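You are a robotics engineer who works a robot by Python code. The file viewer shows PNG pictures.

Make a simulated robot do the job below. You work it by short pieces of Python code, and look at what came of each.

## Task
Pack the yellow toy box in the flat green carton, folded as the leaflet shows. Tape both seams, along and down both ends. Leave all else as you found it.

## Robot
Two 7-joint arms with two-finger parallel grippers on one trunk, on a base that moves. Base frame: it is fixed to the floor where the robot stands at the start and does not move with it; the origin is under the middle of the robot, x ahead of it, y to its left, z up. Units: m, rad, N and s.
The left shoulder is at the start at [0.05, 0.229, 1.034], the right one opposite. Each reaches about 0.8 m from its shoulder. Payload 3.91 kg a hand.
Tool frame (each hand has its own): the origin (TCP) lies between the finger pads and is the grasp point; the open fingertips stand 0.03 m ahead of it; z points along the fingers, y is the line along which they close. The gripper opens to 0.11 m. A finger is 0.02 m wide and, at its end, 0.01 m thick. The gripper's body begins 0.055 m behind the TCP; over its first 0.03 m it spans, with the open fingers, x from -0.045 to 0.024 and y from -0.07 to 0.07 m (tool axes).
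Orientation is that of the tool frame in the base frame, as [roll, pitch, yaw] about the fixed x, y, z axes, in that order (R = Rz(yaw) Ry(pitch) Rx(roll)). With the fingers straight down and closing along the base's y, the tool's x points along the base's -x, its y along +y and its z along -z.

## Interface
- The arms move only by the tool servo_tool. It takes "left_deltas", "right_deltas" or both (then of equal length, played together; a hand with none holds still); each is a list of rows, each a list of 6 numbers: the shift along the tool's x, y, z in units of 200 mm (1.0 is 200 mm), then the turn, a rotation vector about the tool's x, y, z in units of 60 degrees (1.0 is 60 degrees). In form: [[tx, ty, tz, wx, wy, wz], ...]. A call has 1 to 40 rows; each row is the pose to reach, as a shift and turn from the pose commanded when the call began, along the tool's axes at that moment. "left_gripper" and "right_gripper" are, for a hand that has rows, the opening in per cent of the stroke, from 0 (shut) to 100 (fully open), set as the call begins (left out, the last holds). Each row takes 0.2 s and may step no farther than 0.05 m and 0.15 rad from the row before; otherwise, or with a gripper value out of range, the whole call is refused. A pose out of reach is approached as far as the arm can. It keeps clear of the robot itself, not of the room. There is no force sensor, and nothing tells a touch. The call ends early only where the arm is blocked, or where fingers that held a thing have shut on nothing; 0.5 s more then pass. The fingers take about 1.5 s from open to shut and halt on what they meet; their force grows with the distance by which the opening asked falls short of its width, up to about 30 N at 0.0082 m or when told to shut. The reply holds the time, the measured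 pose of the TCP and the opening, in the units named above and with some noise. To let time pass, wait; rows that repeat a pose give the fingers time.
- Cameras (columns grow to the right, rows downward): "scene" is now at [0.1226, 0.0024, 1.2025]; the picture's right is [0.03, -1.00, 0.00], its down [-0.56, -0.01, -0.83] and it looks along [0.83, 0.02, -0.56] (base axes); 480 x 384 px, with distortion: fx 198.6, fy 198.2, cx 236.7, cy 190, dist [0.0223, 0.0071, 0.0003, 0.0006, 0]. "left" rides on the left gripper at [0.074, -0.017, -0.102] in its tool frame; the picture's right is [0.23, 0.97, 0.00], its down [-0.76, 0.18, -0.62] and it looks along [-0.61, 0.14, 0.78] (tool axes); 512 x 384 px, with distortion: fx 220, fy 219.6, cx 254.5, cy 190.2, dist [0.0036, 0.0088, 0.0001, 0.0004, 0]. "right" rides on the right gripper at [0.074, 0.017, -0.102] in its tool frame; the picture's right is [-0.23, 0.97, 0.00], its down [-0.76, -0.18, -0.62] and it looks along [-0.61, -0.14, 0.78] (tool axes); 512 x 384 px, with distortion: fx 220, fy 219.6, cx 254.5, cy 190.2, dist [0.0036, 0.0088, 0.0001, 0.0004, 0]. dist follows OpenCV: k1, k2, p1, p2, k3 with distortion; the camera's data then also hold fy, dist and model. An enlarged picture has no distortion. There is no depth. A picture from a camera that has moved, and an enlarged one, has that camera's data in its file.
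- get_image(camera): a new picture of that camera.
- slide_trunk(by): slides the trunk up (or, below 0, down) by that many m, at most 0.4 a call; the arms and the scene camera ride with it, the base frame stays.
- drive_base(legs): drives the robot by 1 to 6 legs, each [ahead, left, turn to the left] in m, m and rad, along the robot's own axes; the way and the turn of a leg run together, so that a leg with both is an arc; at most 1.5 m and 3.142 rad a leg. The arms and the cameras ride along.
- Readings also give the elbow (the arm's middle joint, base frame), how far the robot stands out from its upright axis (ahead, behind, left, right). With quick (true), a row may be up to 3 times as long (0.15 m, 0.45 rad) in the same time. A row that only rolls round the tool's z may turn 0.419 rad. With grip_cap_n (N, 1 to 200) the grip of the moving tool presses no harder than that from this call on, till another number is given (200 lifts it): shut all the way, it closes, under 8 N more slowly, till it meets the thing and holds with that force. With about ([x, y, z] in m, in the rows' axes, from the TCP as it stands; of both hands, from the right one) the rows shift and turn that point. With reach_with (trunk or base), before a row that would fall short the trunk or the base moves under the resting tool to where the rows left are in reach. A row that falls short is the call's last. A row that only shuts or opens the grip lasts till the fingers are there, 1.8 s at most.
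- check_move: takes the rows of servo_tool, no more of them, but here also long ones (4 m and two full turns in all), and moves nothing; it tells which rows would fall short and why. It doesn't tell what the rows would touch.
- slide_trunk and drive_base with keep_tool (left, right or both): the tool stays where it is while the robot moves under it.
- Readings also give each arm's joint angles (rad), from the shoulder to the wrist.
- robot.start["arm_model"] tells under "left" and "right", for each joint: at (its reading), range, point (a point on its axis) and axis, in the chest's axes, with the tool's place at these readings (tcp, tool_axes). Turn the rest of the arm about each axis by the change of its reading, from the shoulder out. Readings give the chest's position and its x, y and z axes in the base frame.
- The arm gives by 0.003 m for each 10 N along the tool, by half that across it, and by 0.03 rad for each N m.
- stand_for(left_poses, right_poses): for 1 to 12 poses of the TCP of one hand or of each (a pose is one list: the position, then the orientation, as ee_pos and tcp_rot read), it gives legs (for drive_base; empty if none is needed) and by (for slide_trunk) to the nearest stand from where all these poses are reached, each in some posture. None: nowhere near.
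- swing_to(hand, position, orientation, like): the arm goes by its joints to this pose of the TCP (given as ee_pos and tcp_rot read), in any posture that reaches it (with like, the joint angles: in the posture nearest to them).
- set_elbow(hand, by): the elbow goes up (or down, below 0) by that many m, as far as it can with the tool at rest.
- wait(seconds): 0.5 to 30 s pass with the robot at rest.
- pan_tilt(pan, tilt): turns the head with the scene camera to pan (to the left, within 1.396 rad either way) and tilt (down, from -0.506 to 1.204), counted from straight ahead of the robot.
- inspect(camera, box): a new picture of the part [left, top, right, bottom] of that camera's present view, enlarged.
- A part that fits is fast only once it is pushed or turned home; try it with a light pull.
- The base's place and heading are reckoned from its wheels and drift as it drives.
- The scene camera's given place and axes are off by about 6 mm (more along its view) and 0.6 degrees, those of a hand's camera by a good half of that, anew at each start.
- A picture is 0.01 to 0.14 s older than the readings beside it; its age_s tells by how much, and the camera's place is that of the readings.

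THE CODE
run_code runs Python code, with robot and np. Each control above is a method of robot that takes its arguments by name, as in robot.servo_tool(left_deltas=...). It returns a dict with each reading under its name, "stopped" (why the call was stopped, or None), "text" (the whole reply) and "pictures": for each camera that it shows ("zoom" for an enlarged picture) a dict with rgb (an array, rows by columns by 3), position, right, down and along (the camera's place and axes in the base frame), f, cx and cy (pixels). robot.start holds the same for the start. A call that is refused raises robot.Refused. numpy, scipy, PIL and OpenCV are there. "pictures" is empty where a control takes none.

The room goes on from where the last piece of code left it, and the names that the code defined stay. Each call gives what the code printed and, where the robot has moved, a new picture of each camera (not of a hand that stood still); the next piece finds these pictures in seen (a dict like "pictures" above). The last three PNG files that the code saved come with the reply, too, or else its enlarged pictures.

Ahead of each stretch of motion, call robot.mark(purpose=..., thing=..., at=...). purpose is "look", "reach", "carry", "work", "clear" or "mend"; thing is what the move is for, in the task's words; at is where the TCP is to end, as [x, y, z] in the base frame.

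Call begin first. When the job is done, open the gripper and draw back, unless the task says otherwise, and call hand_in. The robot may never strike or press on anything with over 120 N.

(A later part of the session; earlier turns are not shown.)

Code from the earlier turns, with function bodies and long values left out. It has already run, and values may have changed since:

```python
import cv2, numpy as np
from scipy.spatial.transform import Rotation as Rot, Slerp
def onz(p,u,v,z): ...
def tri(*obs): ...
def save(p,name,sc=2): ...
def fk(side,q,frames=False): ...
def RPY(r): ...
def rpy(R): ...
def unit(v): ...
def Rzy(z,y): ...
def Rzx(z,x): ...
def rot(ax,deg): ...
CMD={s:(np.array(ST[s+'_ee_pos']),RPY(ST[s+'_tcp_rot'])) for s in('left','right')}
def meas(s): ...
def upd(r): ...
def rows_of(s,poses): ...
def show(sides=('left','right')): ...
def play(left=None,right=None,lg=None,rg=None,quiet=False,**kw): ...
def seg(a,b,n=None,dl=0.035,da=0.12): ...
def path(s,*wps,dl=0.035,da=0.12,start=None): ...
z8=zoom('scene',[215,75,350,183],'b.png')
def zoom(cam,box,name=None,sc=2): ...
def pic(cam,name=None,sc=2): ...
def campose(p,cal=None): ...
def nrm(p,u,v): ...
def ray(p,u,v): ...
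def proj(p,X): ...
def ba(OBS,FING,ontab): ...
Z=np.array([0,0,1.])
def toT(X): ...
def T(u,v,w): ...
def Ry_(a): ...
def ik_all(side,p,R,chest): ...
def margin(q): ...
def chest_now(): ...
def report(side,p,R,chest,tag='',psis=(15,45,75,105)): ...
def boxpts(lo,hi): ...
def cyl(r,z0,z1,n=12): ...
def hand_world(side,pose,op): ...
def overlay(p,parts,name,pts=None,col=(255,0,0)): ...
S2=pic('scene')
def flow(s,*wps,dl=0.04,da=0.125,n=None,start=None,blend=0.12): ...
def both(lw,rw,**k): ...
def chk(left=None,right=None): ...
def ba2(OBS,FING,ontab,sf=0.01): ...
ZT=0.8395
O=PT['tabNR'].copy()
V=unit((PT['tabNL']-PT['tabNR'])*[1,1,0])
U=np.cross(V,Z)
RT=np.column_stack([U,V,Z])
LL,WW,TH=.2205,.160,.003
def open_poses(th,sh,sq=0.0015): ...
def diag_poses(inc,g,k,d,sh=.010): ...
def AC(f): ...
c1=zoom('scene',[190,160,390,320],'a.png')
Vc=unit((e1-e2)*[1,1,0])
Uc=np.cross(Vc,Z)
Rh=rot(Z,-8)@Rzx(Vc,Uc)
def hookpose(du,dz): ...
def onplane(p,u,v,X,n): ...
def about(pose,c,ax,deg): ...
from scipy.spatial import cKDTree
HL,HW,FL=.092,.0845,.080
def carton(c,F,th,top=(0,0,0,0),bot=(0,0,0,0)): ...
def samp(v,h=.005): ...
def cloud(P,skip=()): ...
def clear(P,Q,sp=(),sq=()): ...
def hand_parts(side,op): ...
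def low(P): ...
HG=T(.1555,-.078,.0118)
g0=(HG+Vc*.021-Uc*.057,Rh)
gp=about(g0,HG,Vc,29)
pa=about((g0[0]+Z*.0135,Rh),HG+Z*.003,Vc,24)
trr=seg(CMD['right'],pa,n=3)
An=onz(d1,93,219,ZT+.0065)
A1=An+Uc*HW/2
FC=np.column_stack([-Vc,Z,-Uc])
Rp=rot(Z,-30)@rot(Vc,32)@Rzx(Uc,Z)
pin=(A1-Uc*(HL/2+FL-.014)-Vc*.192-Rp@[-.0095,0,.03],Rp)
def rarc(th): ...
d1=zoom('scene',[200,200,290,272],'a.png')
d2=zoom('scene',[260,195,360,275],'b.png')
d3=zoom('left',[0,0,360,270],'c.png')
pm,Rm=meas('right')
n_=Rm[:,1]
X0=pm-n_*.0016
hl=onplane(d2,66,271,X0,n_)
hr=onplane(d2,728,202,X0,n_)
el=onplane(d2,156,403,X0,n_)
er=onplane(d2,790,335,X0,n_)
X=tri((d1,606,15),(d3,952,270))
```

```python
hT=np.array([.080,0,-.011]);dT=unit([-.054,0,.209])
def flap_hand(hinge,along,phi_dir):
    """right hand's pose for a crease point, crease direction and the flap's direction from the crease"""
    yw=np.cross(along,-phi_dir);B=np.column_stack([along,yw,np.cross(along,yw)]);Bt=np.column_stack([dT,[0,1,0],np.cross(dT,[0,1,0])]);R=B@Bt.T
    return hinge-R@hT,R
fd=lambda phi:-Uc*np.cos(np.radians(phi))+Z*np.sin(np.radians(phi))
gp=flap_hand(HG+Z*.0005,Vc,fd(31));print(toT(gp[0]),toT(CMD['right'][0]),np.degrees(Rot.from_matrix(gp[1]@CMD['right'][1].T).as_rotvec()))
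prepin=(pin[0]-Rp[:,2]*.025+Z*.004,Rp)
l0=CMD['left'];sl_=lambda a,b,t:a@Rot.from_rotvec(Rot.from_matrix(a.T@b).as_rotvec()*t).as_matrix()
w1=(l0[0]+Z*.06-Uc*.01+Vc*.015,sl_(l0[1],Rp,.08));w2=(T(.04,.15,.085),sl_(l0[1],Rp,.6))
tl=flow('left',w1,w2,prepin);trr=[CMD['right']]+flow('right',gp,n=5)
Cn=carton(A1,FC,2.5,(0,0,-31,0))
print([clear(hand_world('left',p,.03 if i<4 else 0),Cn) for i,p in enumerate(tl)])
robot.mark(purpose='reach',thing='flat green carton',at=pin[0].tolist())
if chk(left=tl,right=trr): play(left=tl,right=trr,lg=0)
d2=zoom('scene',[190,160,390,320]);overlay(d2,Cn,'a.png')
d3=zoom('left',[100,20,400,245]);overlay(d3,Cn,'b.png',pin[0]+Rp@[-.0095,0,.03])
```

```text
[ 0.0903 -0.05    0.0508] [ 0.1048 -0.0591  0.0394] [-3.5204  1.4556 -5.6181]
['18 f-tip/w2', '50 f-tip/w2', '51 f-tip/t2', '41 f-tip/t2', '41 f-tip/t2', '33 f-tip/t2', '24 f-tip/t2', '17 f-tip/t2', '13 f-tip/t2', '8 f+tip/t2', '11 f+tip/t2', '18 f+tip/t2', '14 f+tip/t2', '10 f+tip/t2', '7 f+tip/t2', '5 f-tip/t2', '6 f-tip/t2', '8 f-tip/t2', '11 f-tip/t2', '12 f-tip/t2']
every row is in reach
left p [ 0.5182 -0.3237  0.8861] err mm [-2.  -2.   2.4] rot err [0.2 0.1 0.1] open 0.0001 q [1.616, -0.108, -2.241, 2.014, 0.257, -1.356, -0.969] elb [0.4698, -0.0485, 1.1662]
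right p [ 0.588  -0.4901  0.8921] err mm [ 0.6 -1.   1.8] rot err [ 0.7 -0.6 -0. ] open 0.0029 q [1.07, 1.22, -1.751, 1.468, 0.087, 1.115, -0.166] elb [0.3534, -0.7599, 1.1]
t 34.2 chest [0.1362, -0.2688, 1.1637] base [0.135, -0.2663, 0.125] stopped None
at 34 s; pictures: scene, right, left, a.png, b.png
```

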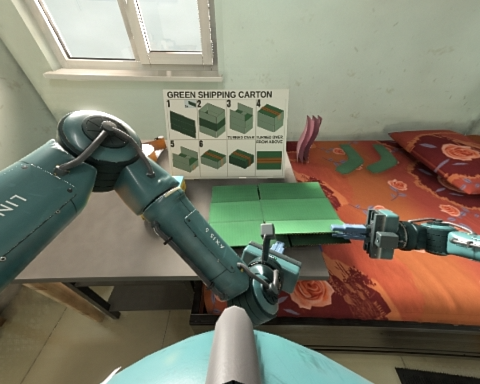

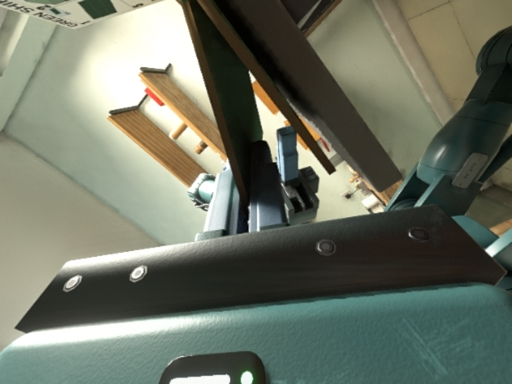

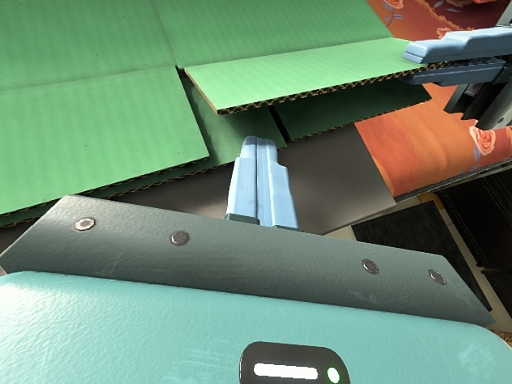

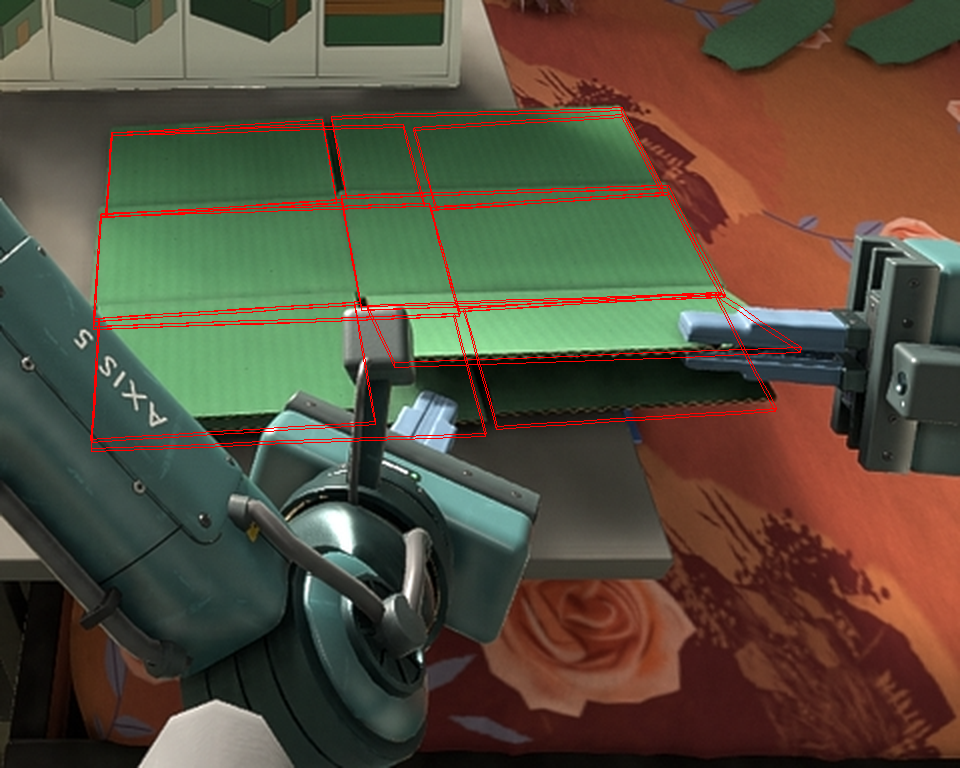

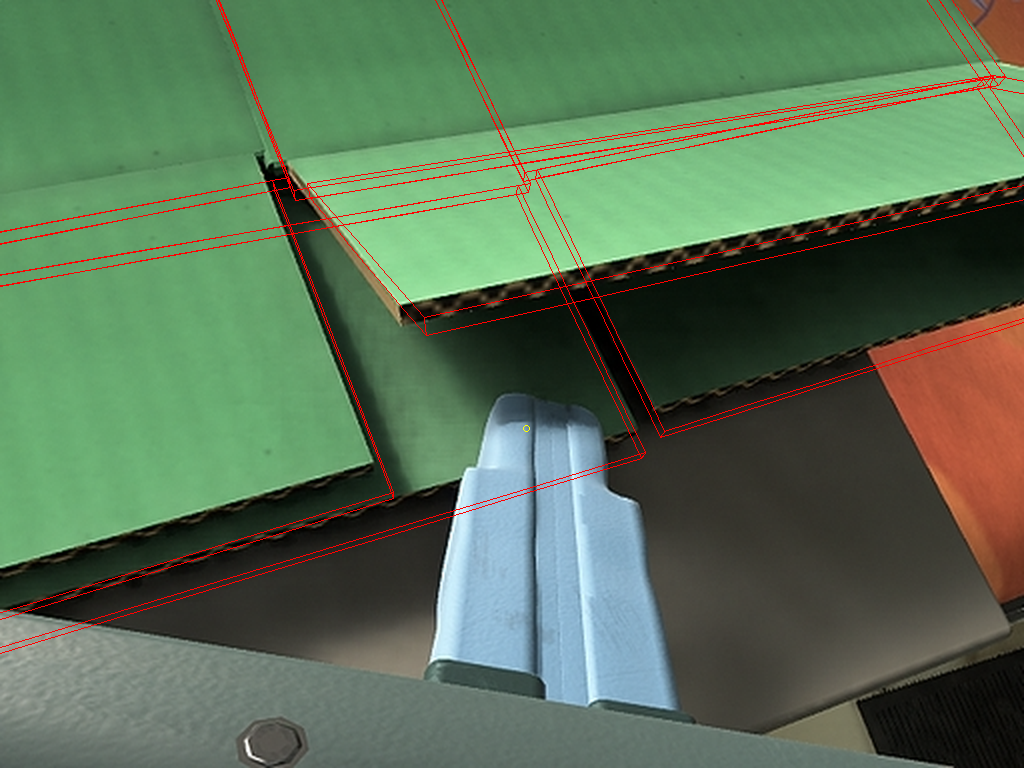

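```python
pin2=(pin[0]+Uc*.003-Z*.003,Rp)
tl=flow('left',(pin2[0]+Z*.017,Rp),pin2,dl=.015,blend=.06)
robot.mark(purpose='reach',thing='flat green carton',at=pin2[0].tolist())
play(left=tl)
robot.mark(purpose='work',thing='flat green carton',at=rarc(105)[0].tolist())
trr=[rarc(t) for t in(5,10,17,25,33,41,48,52)]
if chk(right=trr): play(right=trr)
show(['left'])
Cn=carton(A1,FC,52,(0,0,-31,0))
d2=zoom('scene',[180,130,380,290]);overlay(d2,Cn,'a.png')
```

```text
left p [ 0.5423 -0.3301  0.8683] err mm [-0.7 -1.3  4.8] rot err [-0.2 -0.3  0.1] open 0.0001 q [1.564, -0.101, -2.246, 1.904, 0.216, -1.285, -1.002] elb [0.4658, -0.044, 1.1486]
t 35.5 chest [0.1368, -0.2688, 1.1625] base [0.135, -0.2662, 0.125] stopped None
every row is in reach
right p [ 0.5784 -0.4307  1.0102] err mm [ 0.8 -2.3  0.6] rot err [ 0.4 -0.2 -0.6] open 0.0029 q [1.271, 1.354, -1.649, 1.862, -0.037, 0.841, 0.182] elb [0.3326, -0.7742, 1.1317]
t 37.5 chest [0.137, -0.2688, 1.1624] base [0.135, -0.2662, 0.125] stopped None
left p [ 0.5427 -0.3302  0.8681] err mm [-0.3 -1.4  4.6] rot err [-0.2 -0.5  0.2] open 0.0001 q [1.564, -0.101, -2.246, 1.904, 0.215, -1.286, -1.0] elb [0.4682, -0.0412, 1.15]
t 37.5 chest [0.137, -0.2688, 1.1624] base [0.135, -0.2662, 0.125] stopped None
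at 37 s; pictures: scene, right, left, a.png
```

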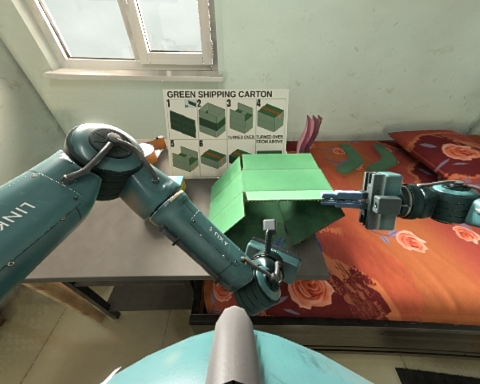

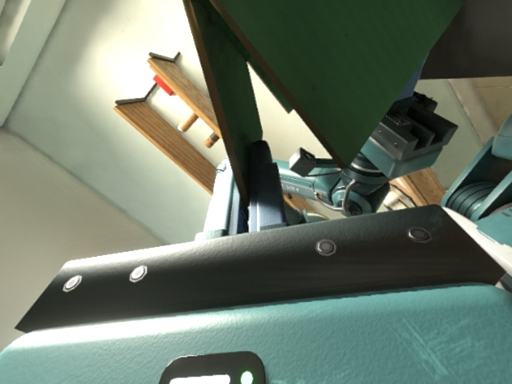

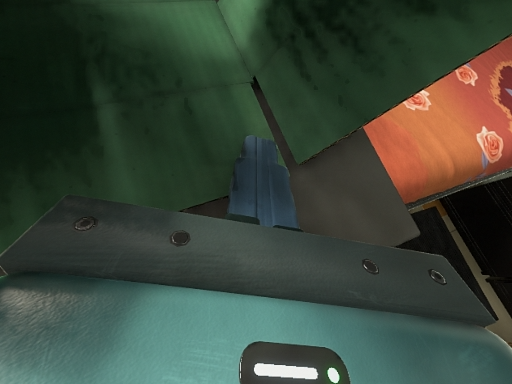

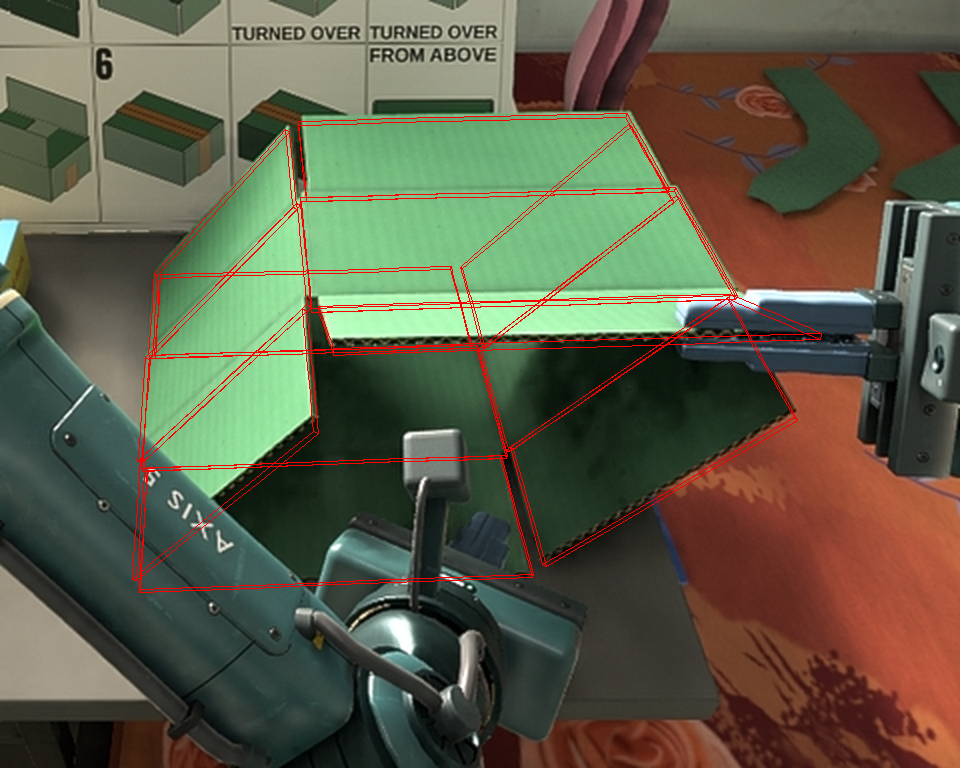

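```python
trr=[rarc(t) for t in(57,66,76,86,96,105,111,113,110,103,96,92)]
if chk(right=trr): play(right=trr)
Cn=carton(A1,FC,92,(0,0,-31,0))
d2=zoom('scene',[160,110,360,270]);overlay(d2,Cn,'a.png')
d3=pic('left');overlay(d3,Cn,'b.png')
```

```text
every row is in reach
right p [ 0.5615 -0.3279  1.0451] err mm [ 0.4 -2.2  1.6] rot err [ 0.4 -0.2  0.2] open 0.0026 q [1.363, 1.192, -1.651, 2.047, -0.08, 0.515, 0.321] elb [0.3783, -0.7551, 1.1328]
t 40.3 chest [0.137, -0.2689, 1.1624] base [0.135, -0.2662, 0.125] stopped None
at 40 s; pictures: scene, right, a.png, b.png
```

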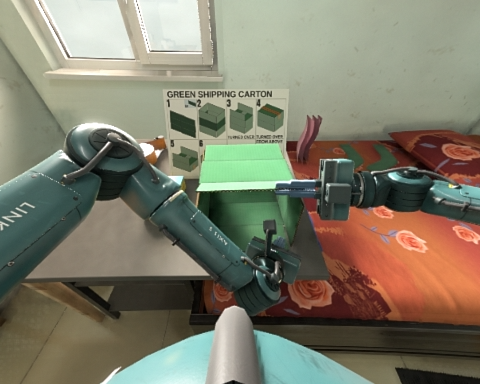

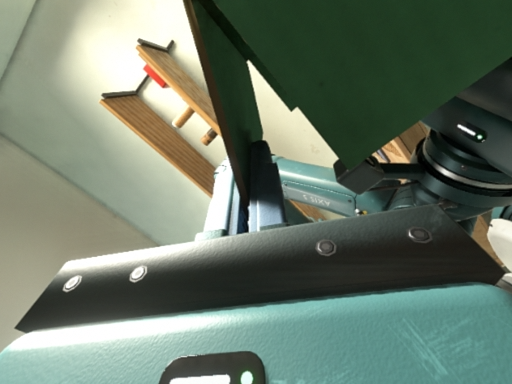

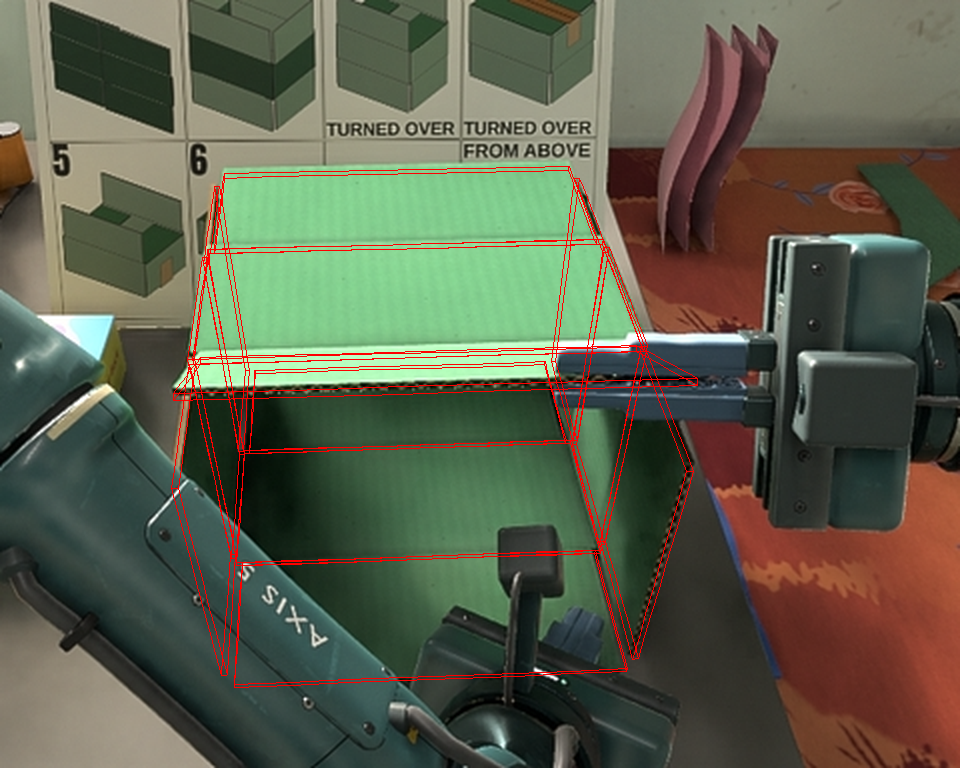

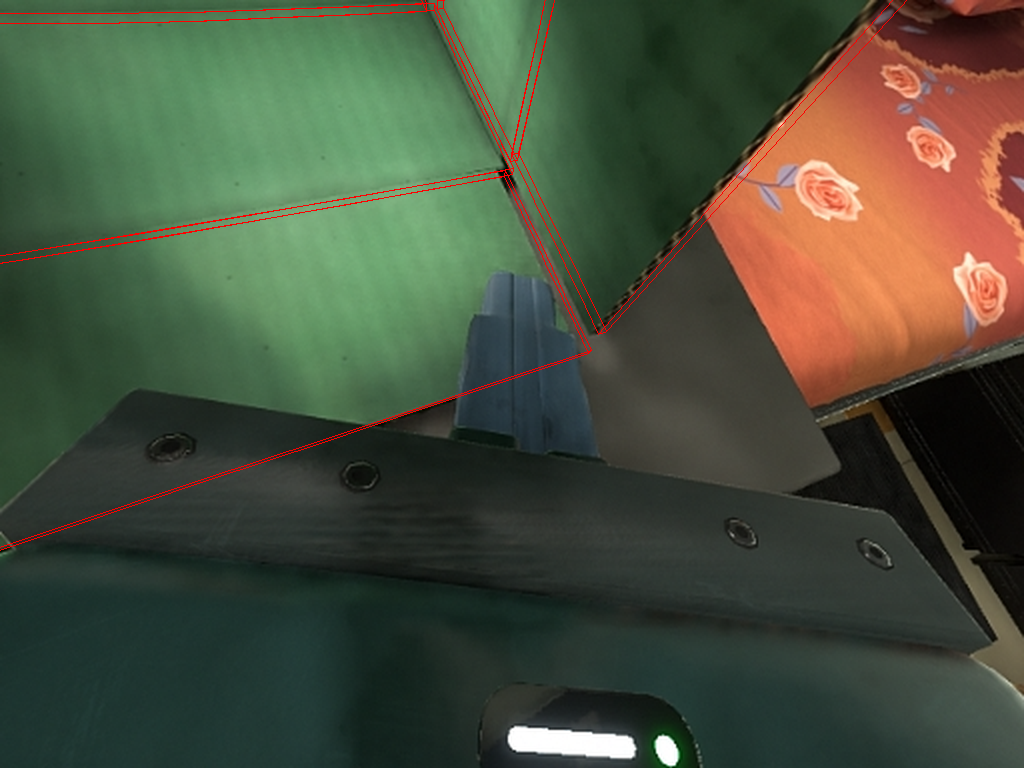

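```python
print('leaflet top',[toT(tri((z8,*a),(S2,*b))[0]) for a,b in(((55,76),(326,179)),((840,65),(578,178)))])
ENV={'toy':boxpts([.164,.4015,0],[.313,.5005,.05])@RT.T+O,'leaf':boxpts([0,.037,0],[.004,.468,.275])@(RT@rot([0,1,0],12)).T+T(.36,0,0)}
def xf(pose,G): return (G[0]+G[1]@pose[0],G[1]@pose[1])
Rg=rot(Vc,-12)@Rzx(Uc,Z)
wdir=-Vc*np.cos(np.radians(91))+Z*np.sin(np.radians(91))
gl=(A1+wdir*.105+Vc*.0015-Uc*(HW/2+FL-.022),Rg)
cen=A1-Vc*LL/2+wdir*WW/2
yawc=np.degrees(np.arctan2(Uc@V,Uc@U));CEN1=T(.165,.235,HL/2+FL)
def tipG(f):
    a=90*f;Rr=rot(Z,-yawc*f)@rot(Vc,a);c=cen+(CEN1-cen)*(1-(1-f)**2);ar=np.radians(a)
    c[2]=ZT+(HL/2+FL)*np.sin(ar)+(WW/2+TH)*np.cos(ar)+.012*np.sin(np.pi*f)**.5+.003*f
    return (c-Rr@cen,Rr)
r92=rarc(91)
for dz in(0,.1):
    ch=(chest_now()[0]+Z*dz,chest_now()[1])
    for f in(0,.5,1):
        G=tipG(f);report('left',*xf(gl,G),ch,'%.1f %.1f'%(dz,f));report('right',*xf(r92,G),ch,'%.1f %.1f'%(dz,f))
for f in(0,.25,.5,.75,1):
    G=tipG(f);Cn=carton(*xf((A1,FC),G),91,(0,0,-31,0));HLw=hand_world('left',xf(gl,G),.05);HRw=hand_world('right',xf(r92,G),.03)
    print(f,clear(Cn,ENV),'|',clear(HRw,ENV),'|',clear(HLw,Cn,sp=('f',)),low(HLw),low(Cn))
```

```text
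leaflet top [array([0.5028, 0.4615, 0.2645]), array([0.5047, 0.0456, 0.2653])]
0.0 0.0 left br 0 ........+++++################################+++++........... [ 2.1 -1.8 -0.5 -1.6] | [ 2.1 -1.5 -0.9 -1.7] | [ 2.1 -1.3 -1.4 -1.6] | [ 2.1 -1.  -1.8 -1.4]
0.0 0.0 left br 1 ........+++++################################+++++........... [2.1 1.3 0.5 1.5] | [2.1 1.6 0.9 1.4] | [2.1 1.9 1.4 1.5] | [2.1 2.1 1.8 1.7]
0.0 0.0 right br 0 ...+++++#############################++........++.+++++++++.. [ 2.1  1.7 -1.4 -1.8] | [ 2.1  2.  -1.  -2. ] | [ 2.1  2.5 -0.6 -2.4] | [ 2.1 -2.8 -0.5  3.1]
0.0 0.0 right br 1 ...+++++#######################################++.+++++++++.. [ 2.1 -1.5  1.4  1.3] | [ 2.1 -1.2  1.   1.2] | [ 2.1 -0.6  0.6  0.8] | [ 2.1  0.4  0.5 -0.1]
0.0 0.5 left br 0 .............................++++++++++++++++++++++++++++++++ [ 2.4 -0.2 -2.  -2.7] | [ 2.4  0.2 -2.  -2.2] | [ 2.4  0.6 -1.8 -1.7] | [ 2.4  0.8 -1.5 -1.3]
0.0 0.5 left br 1 .......++++..................++++++++++++++++++++++++++++++++ [2.4 2.9 2.  0.4] | [ 2.4 -2.9  2.   1. ] | [ 2.4 -2.6  1.8  1.5] | [ 2.4 -2.3  1.5  1.8]
0.0 0.5 right br 0 ......+++++###########################+++.........++++....... [ 1.6  1.6 -1.6 -0.9] | [ 1.6  2.  -1.2 -1. ] | [ 1.6  2.5 -0.9 -1.3] | [ 1.6 -3.1 -0.8 -1.7]
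0.0 0.5 right br 1 ......+++++########################################+++....... [ 1.6 -1.5  1.6  2.2] | [ 1.6 -1.1  1.2  2.1] | [ 1.6 -0.7  0.9  1.9] | [1.6 0.  0.8 1.4]
0.0 1.0 left br 0 ..............................++++++##################+++++.. [ 1.6  0.4 -2.3 -2.6] | [ 1.6  1.  -2.1 -2.3] | [ 1.6  1.4 -1.8 -2.1] | [ 1.6  1.8 -1.4 -2.1]
0.0 1.0 left br 1 ..............................++++++##################+++++.. [ 1.6 -2.8  2.3  0.5] | [ 1.6 -2.2  2.1  0.9] | [ 1.6 -1.8  1.8  1. ] | [ 1.6 -1.4  1.4  1. ]
0.0 1.0 right br 0 ++++++++++++#######################++++............+++++++... [ 0.6  1.6 -1.7 -0.8] | [ 0.6  2.1 -1.5 -0.9] | [ 0.6  2.7 -1.4 -1. ] | [ 0.6 -3.1 -1.4 -1.1]
0.0 1.0 right br 1 ++++++++++++##########################################++++... [ 0.6 -1.5  1.7  2.3] | [ 0.6 -1.   1.5  2.3] | [ 0.6 -0.5  1.4  2.2] | [0.6 0.  1.4 2. ]
0.1 0.0 left br 0 ...........++##################################++++++........ [ 1.7 -2.4 -0.6 -1. ] | [ 1.7 -1.8 -0.9 -1.3] | [ 1.7 -1.5 -1.3 -1.3] | [ 1.7 -1.1 -1.7 -1.2]
0.1 0.0 left br 1 ........+++++##################################++++++........ [1.7 0.7 0.6 2.2] | [1.7 1.3 0.9 1.9] | [1.7 1.7 1.3 1.8] | [1.7 2.  1.7 1.9]
0.1 0.0 right br 0 .+++++#############################++.......+++#+++.......... [ 1.9  1.7 -1.3 -2.2] | [ 1.9  2.  -0.9 -2.3] | [ 1.9  2.6 -0.6 -2.7] | [ 1.9 -2.7 -0.6  2.8]
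0.1 0.0 right br 1 .+++++##########################################+++.......... [ 1.9 -1.5  1.3  1. ] | [ 1.9 -1.1  0.9  0.8] | [ 1.9 -0.5  0.6  0.4] | [ 1.9  0.4  0.6 -0.4]
0.1 0.5 left br 0 ...........++++++++++++++++++++++++++++++++++++++++++++++++++ [ 2.3 -0.3 -1.6 -2.7] | [ 2.3 -0.1 -1.7 -2.3] | [ 2.3  0.2 -1.7 -1.8] | [ 2.3  0.4 -1.6 -1.3]
0.1 0.5 left br 1 .......+++++++++..........................+++++++++++++++++++ [2.3 2.8 1.6 0.4] | [2.3 3.  1.7 0.9] | [ 2.3 -3.   1.7  1.4] | [ 2.3 -2.7  1.6  1.8]
0.1 0.5 right br 0 ....++++++############################+++........++++++...... [ 1.6  1.6 -1.5 -1.1] | [ 1.6  2.  -1.2 -1.2] | [ 1.6  2.5 -0.9 -1.5] | [ 1.6 -3.1 -0.8 -2. ]
0.1 0.5 right br 1 ....++++++#########################################++++...... [ 1.6 -1.6  1.5  2. ] | [ 1.6 -1.2  1.2  1.9] | [ 1.6 -0.7  0.9  1.7] | [1.6 0.  0.8 1.2]
0.1 1.0 left br 0 ..........................++++++######################++++... [ 1.6  0.2 -2.2 -2.7] | [ 1.6  0.8 -2.  -2.3] | [ 1.6  1.2 -1.6 -2.1] | [ 1.6  1.5 -1.3 -2. ]
0.1 1.0 left br 1 ..........................++++++######################++++... [ 1.6 -2.9  2.2  0.4] | [ 1.6 -2.4  2.   0.8] | [ 1.6 -1.9  1.6  1. ] | [ 1.6 -1.6  1.3  1.1]
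0.1 1.0 right br 0 +++++##############################++++............+++++++... [ 0.3  1.6 -1.7 -1.1] | [ 0.3  2.1 -1.6 -1.1] | [ 0.3  2.6 -1.5 -1.2] | [ 0.3 -3.1 -1.5 -1.3]
0.1 1.0 right br 1 +++++##################################################+++... [ 0.3 -1.5  1.7  2. ] | [ 0.3 -1.   1.6  2. ] | [ 0.3 -0.5  1.5  1.9] | [0.3 0.  1.5 1.9]
0 41 b0/leaf | >60 | 26 rail/t3 16 wrist 0 w0
0.25 >60 | >60 | 26 rail/t3 167 bump 10 b0
0.5 >60 | >60 | 26 rail/t3 225 f+tip 13 b0
0.75 55 b3/toy | >60 | 26 rail/t3 232 f+tip 12 b0
1 51 b3/toy | 52 house/leaf | 26 rail/t3 197 f+tip 3 b0
at 40 s; pictures: none, as the robot has not moved
```

```python
ENV['leaf']=boxpts([0,.037,0],[.004,.468,.302])@(RT@rot([0,1,0],27)).T+T(.36,0,0)
HRw=hand_world('right',meas('right'),.003);Cn=carton(A1,FC,91,(0,0,-31,0))
for dz in(.02,.045,.07):
    h=hand_world('left',(CMD['left'][0]+Z*dz,Rp),0);print(clear(h,HRw),clear(h,Cn))
robot.mark(purpose='reach',thing='flat green carton',at=gl[0].tolist())
r=robot.slide_trunk(by=0.07,keep_tool='right');upd(r);CMD['left']=(CMD['left'][0]+Z*.07,Rp);show()
d2=zoom('scene',[160,130,360,290]);overlay(d2,Cn,'a.png')
d3=pic('left');overlay(d3,Cn,'b.png')
```

```text
37 cam/f+ 13 f+tip/t1
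29 cam/f+tip 13 f+tip/t1
31 cam/f+tip 13 f+tip/t1
left p [ 0.5427 -0.3299  0.9341] err mm [-0.3 -1.1  0.6] rot err [0.1 0.2 0. ] open 0.0001 q [1.562, -0.105, -2.251, 1.901, 0.223, -1.278, -0.998] elb [0.4656, -0.0454, 1.2162]
right p [ 0.56   -0.3273  1.0461] err mm [-1.1 -1.6  2.6] rot err [ 0.5 -0.7  0.1] open 0.003 q [1.169, 1.134, -1.641, 1.953, 0.007, 0.536, 0.058] elb [0.3807, -0.7439, 1.1699]
t 42.0 chest [0.1357, -0.2696, 1.2331] base [0.1349, -0.2663, 0.125] stopped None
at 42 s; pictures: scene, left, a.png, b.png
```

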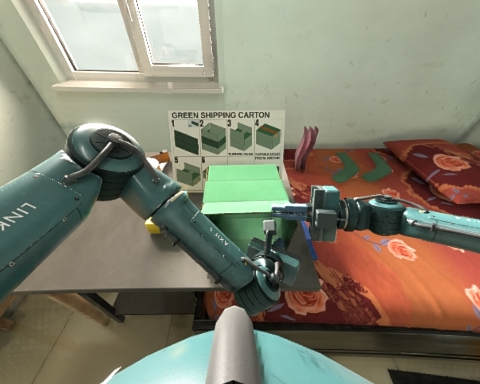

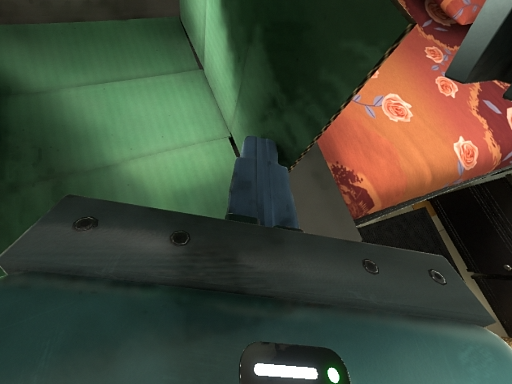

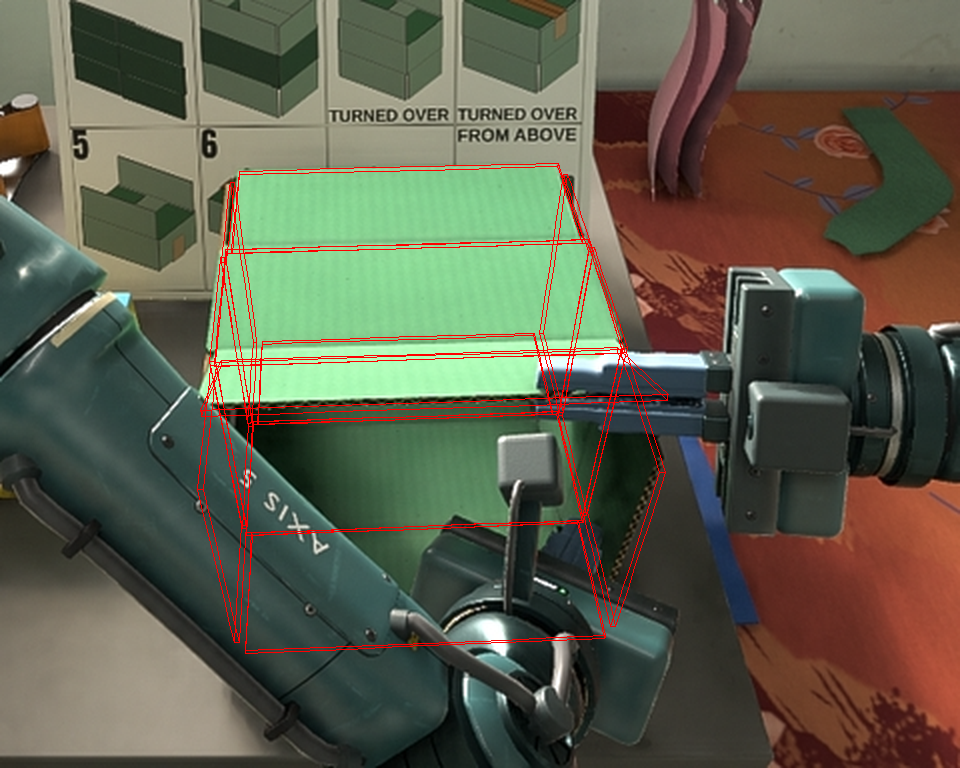

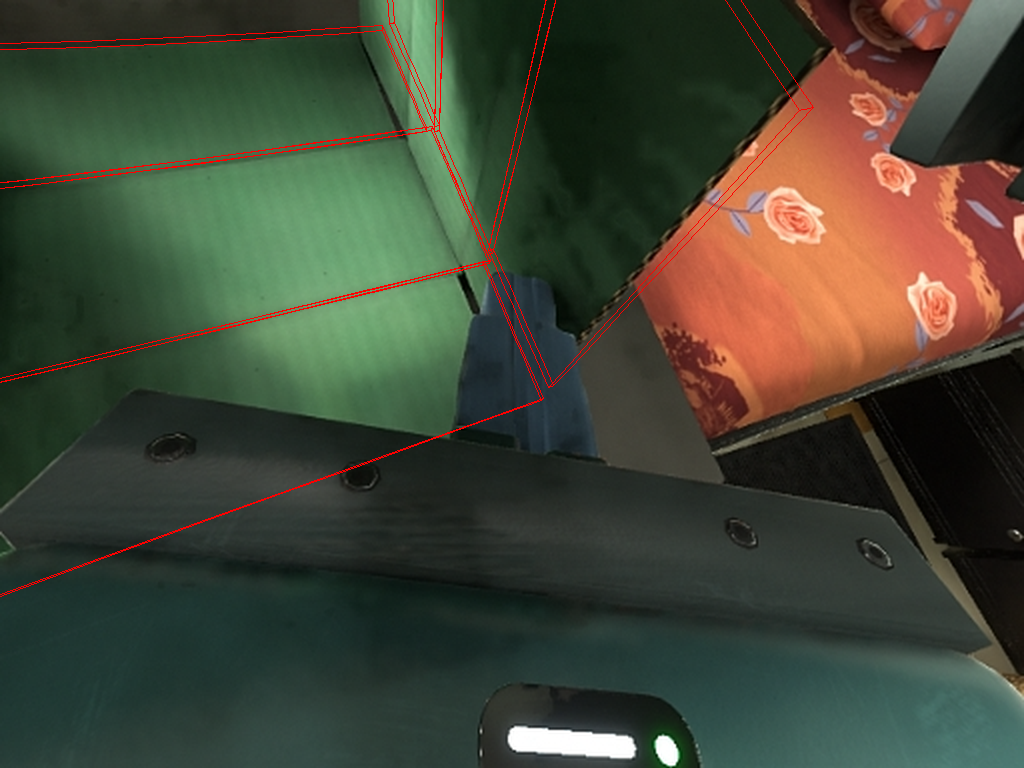

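```python
Bn=onz(d3,463,270,ZT+.004);Bf=onz(d3,406,137,ZT+.004);print((Bn-A1)@Vc,(Bf-A1)@Vc,(Bn-A1)@Uc,(Bf-A1)@Uc)
sh=((Bn+Bf)/2-A1)@Vc+LL;A2=A1+Vc*sh;th2=np.degrees(np.arccos((sh+WW*np.cos(np.radians(91.3)))/WW));print(th2)
wdir=-Vc*np.cos(np.radians(th2))+Z*np.sin(np.radians(th2))
Rg=rot(np.cross(wdir,Uc),-10)@Rzx(Uc,wdir)
gl=(A2+wdir*.105+Vc*.0015-Uc*(HW/2+FL-.022),Rg)
pg=(gl[0]-Uc*.072,Rg)
l0=CMD['left'];w1=(l0[0]-Uc*.04+Vc*.04,sl_(l0[1],Rg,.25))
tl=flow('left',w1,pg)
Cn=carton(A2,FC,th2,(0,0,-31,0))
print([clear(hand_world('left',p,min(.05,.008*i)),Cn) for i,p in enumerate(tl)])
if chk(left=tl): play(left=tl,lg=45)
d2=zoom('scene',[160,130,360,290]);overlay(d2,Cn,'a.png')
d3=pic('left');overlay(d3,Cn,'b.png')
```

```text
-0.20405646052513438 -0.20319773059041712 -0.04829617106997944 0.04033976405404781
85.25229330500036
['15 f+tip/t1', '35 f+tip/t1', '58 f+tip/t1', '>60', '>60', '36 f-tip/t3', '15 f-tip/t3', '22 f-tip/t3', '30 f-tip/t3']
every row is in reach
left p [ 0.4655 -0.1473  0.9468] err mm [-2.  -0.3 -0.3] rot err [ 0.1  0.  -0.2] open 0.0491 q [0.812, 0.417, -2.117, 1.979, -1.091, -2.007, -1.382] elb [0.344, 0.1006, 1.0263]
t 44.2 chest [0.1357, -0.2695, 1.2331] base [0.1349, -0.2663, 0.125] stopped None
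at 44 s; pictures: scene, left, a.png, b.png
```

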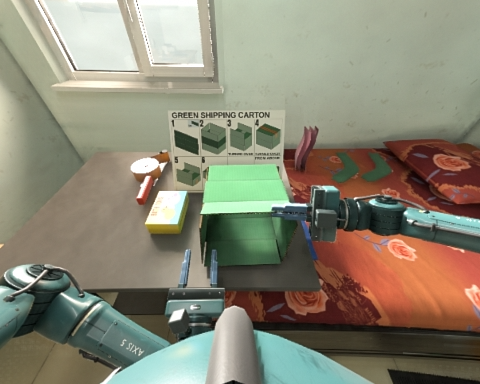

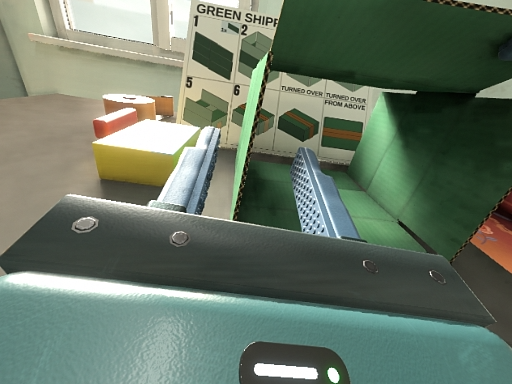

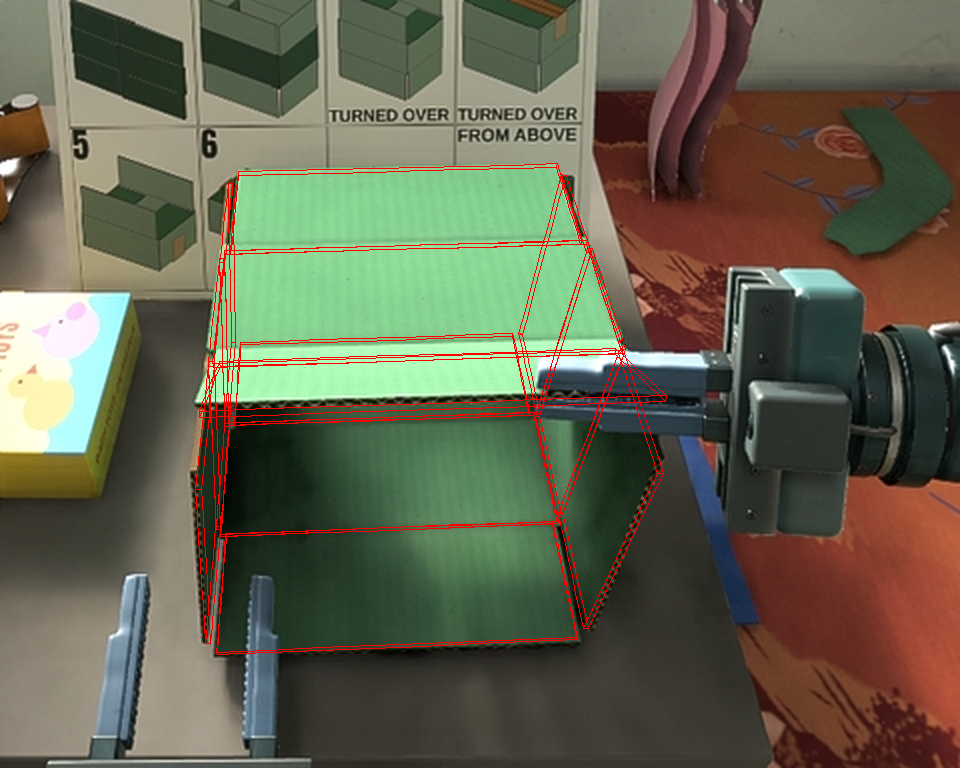

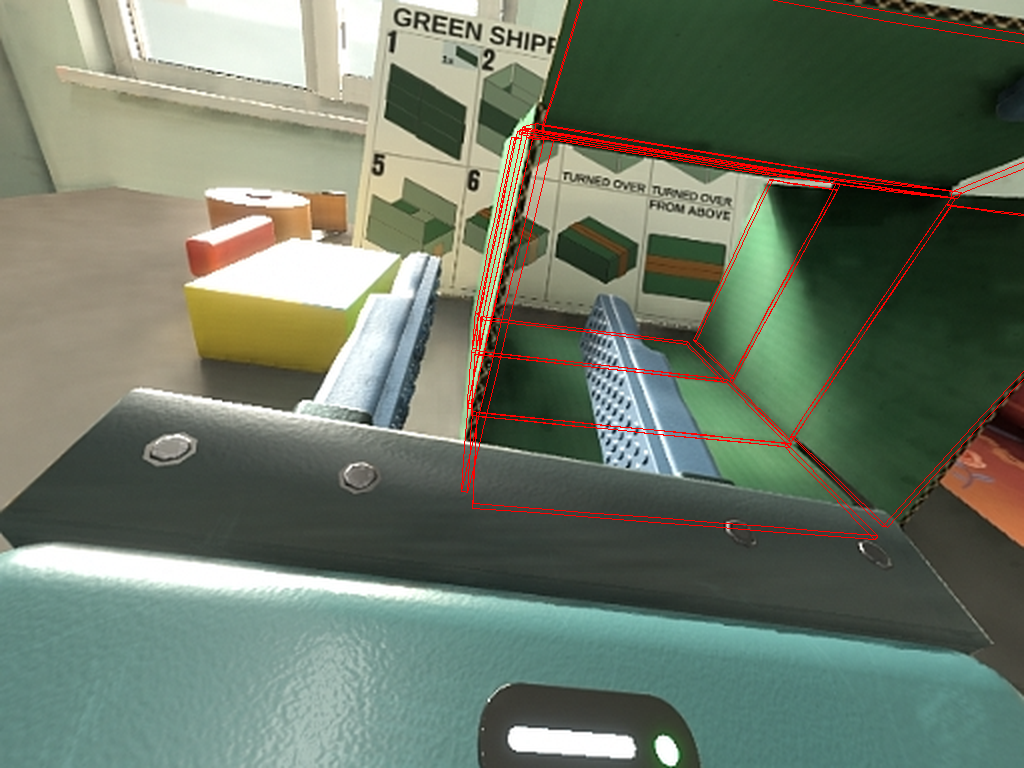

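```python
gl=(gl[0]+Vc*.001,gl[1])
play(left=flow('left',gl,dl=.03),lg=22,quiet=True)
play(left=[gl],lg=0)
Dc=A2+wdir*WW
def lpose(th): return about(gl,Dc,-Uc,th-th2)
cen=Dc-Vc*LL/2-Z*WW/2;CEN1=T(.16,.23,HL/2+FL);r92=CMD['right']
def tipG(f,h=.004):
    a=90*f;Rr=rot(Z,-yawc*f)@rot(Vc,a);c=cen+(CEN1-cen)*f**2;ar=np.radians(a)
    c[2]=ZT+(HL/2+FL)*np.sin(ar)+(WW/2+TH)*np.cos(ar)+.012*abs(np.sin(np.pi*f))**.5+h*f
    return (c-Rr@cen,Rr)
fs=np.concatenate([[.015],np.linspace(.06,.96,14),[1.]])
tl=[xf(lpose(th2+(96-th2)*f),tipG(f,.006)) for f in fs];trr=[xf(r92,tipG(f,.006)) for f in fs]
for th in(103,110,117,122,119,111,103,95,91):
    tl.append(xf(lpose(th),tipG(1,.006)));trr.append(trr[-1])
tl.append(xf(lpose(90),tipG(1,.003)));trr.append(xf(r92,tipG(1,.003)))
robot.mark(purpose='carry',thing='flat green carton',at=tl[-1][0].tolist())
if chk(left=tl,right=trr): play(left=tl,right=trr)
def cartonC(c,yaw,th,top=(0,0,0,0),bot=(0,0,0,0)):
    F=rot(Z,yaw)@np.column_stack([-V,U,Z]);t=np.radians(th)
    return carton(c-F[:,0]*LL/2-(F[:,0]*np.cos(t)+F[:,1]*np.sin(t))*WW/2,F,th,top,bot)
Cn=cartonC(CEN1+Z*.003,0,90,(0,0,-31,0))
d2=zoom('scene',[130,110,370,302]);overlay(d2,Cn,'a.png')
```

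```text
left p [ 0.5363 -0.1343  0.9494] err mm [-2.1  0.3  2.3] rot err [0.  0.  0.2] open 0.0028 q [0.707, 0.51, -1.799, 1.878, -1.112, -1.681, -1.381] elb [0.3163, 0.1224, 1.0184]
t 46.2 chest [0.1352, -0.2699, 1.2325] base [0.1349, -0.2662, 0.125] stopped None
every row is in reach
left p [ 0.6328 -0.0882  1.0731] err mm [-2.  -0.2  4.3] rot err [-0.  -0.3  0.2] open 0.0028 q [1.405, 0.518, -1.264, 1.628, 1.279, -1.712, -2.1] elb [0.4177, 0.1334, 1.1929]
right p [ 0.7531 -0.2657  1.0814] err mm [ 0.1 -2.8  4.6] rot err [ 0.3 -0.6 -0.5] open 0.003 q [1.496, 0.29, -2.018, 0.548, 0.195, 1.415, 1.84] elb [0.5225, -0.5242, 1.2023]
t 51.7 chest [0.1353, -0.2703, 1.2331] base [0.1349, -0.2663, 0.125] stopped None
at 52 s; pictures: scene, right, left, a.png
```

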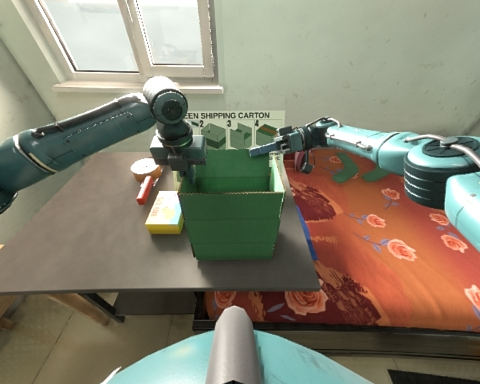

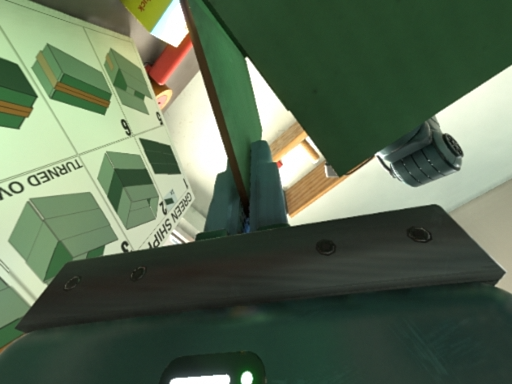

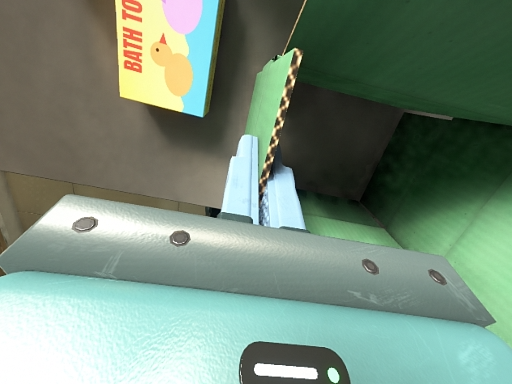

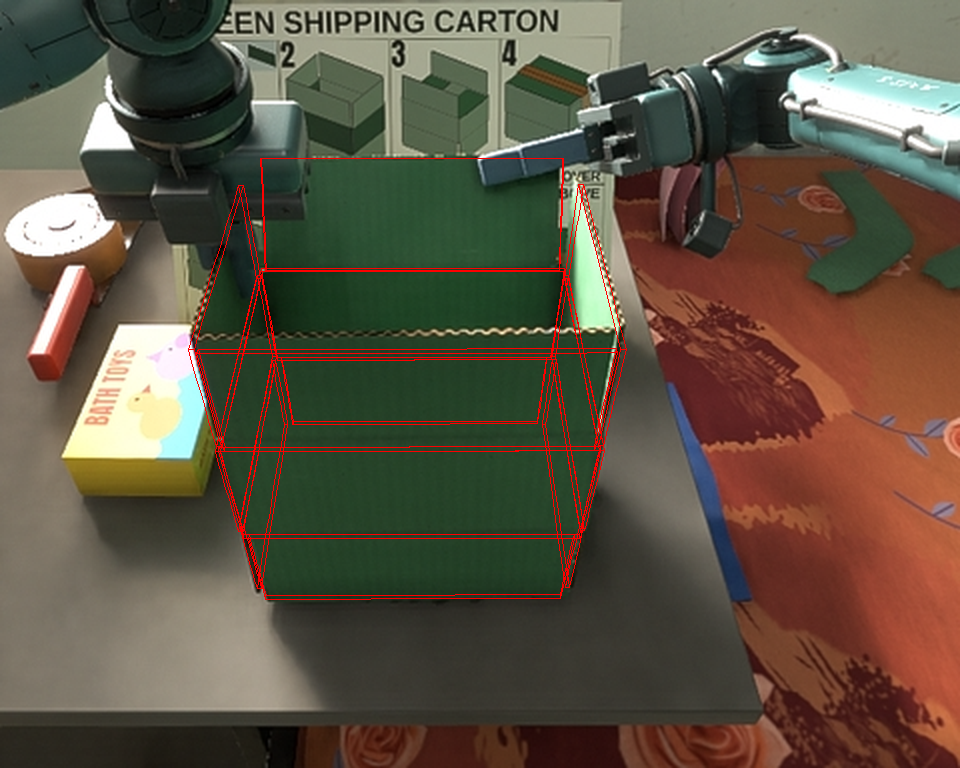

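```python
d1=zoom('scene',[170,170,240,226],'a.png')
d2=zoom('scene',[235,150,305,206],'b.png')
d3=zoom('scene',[185,205,285,285],'c.png')
```

```text
at 52 s; pictures: a.png, b.png, c.png
```

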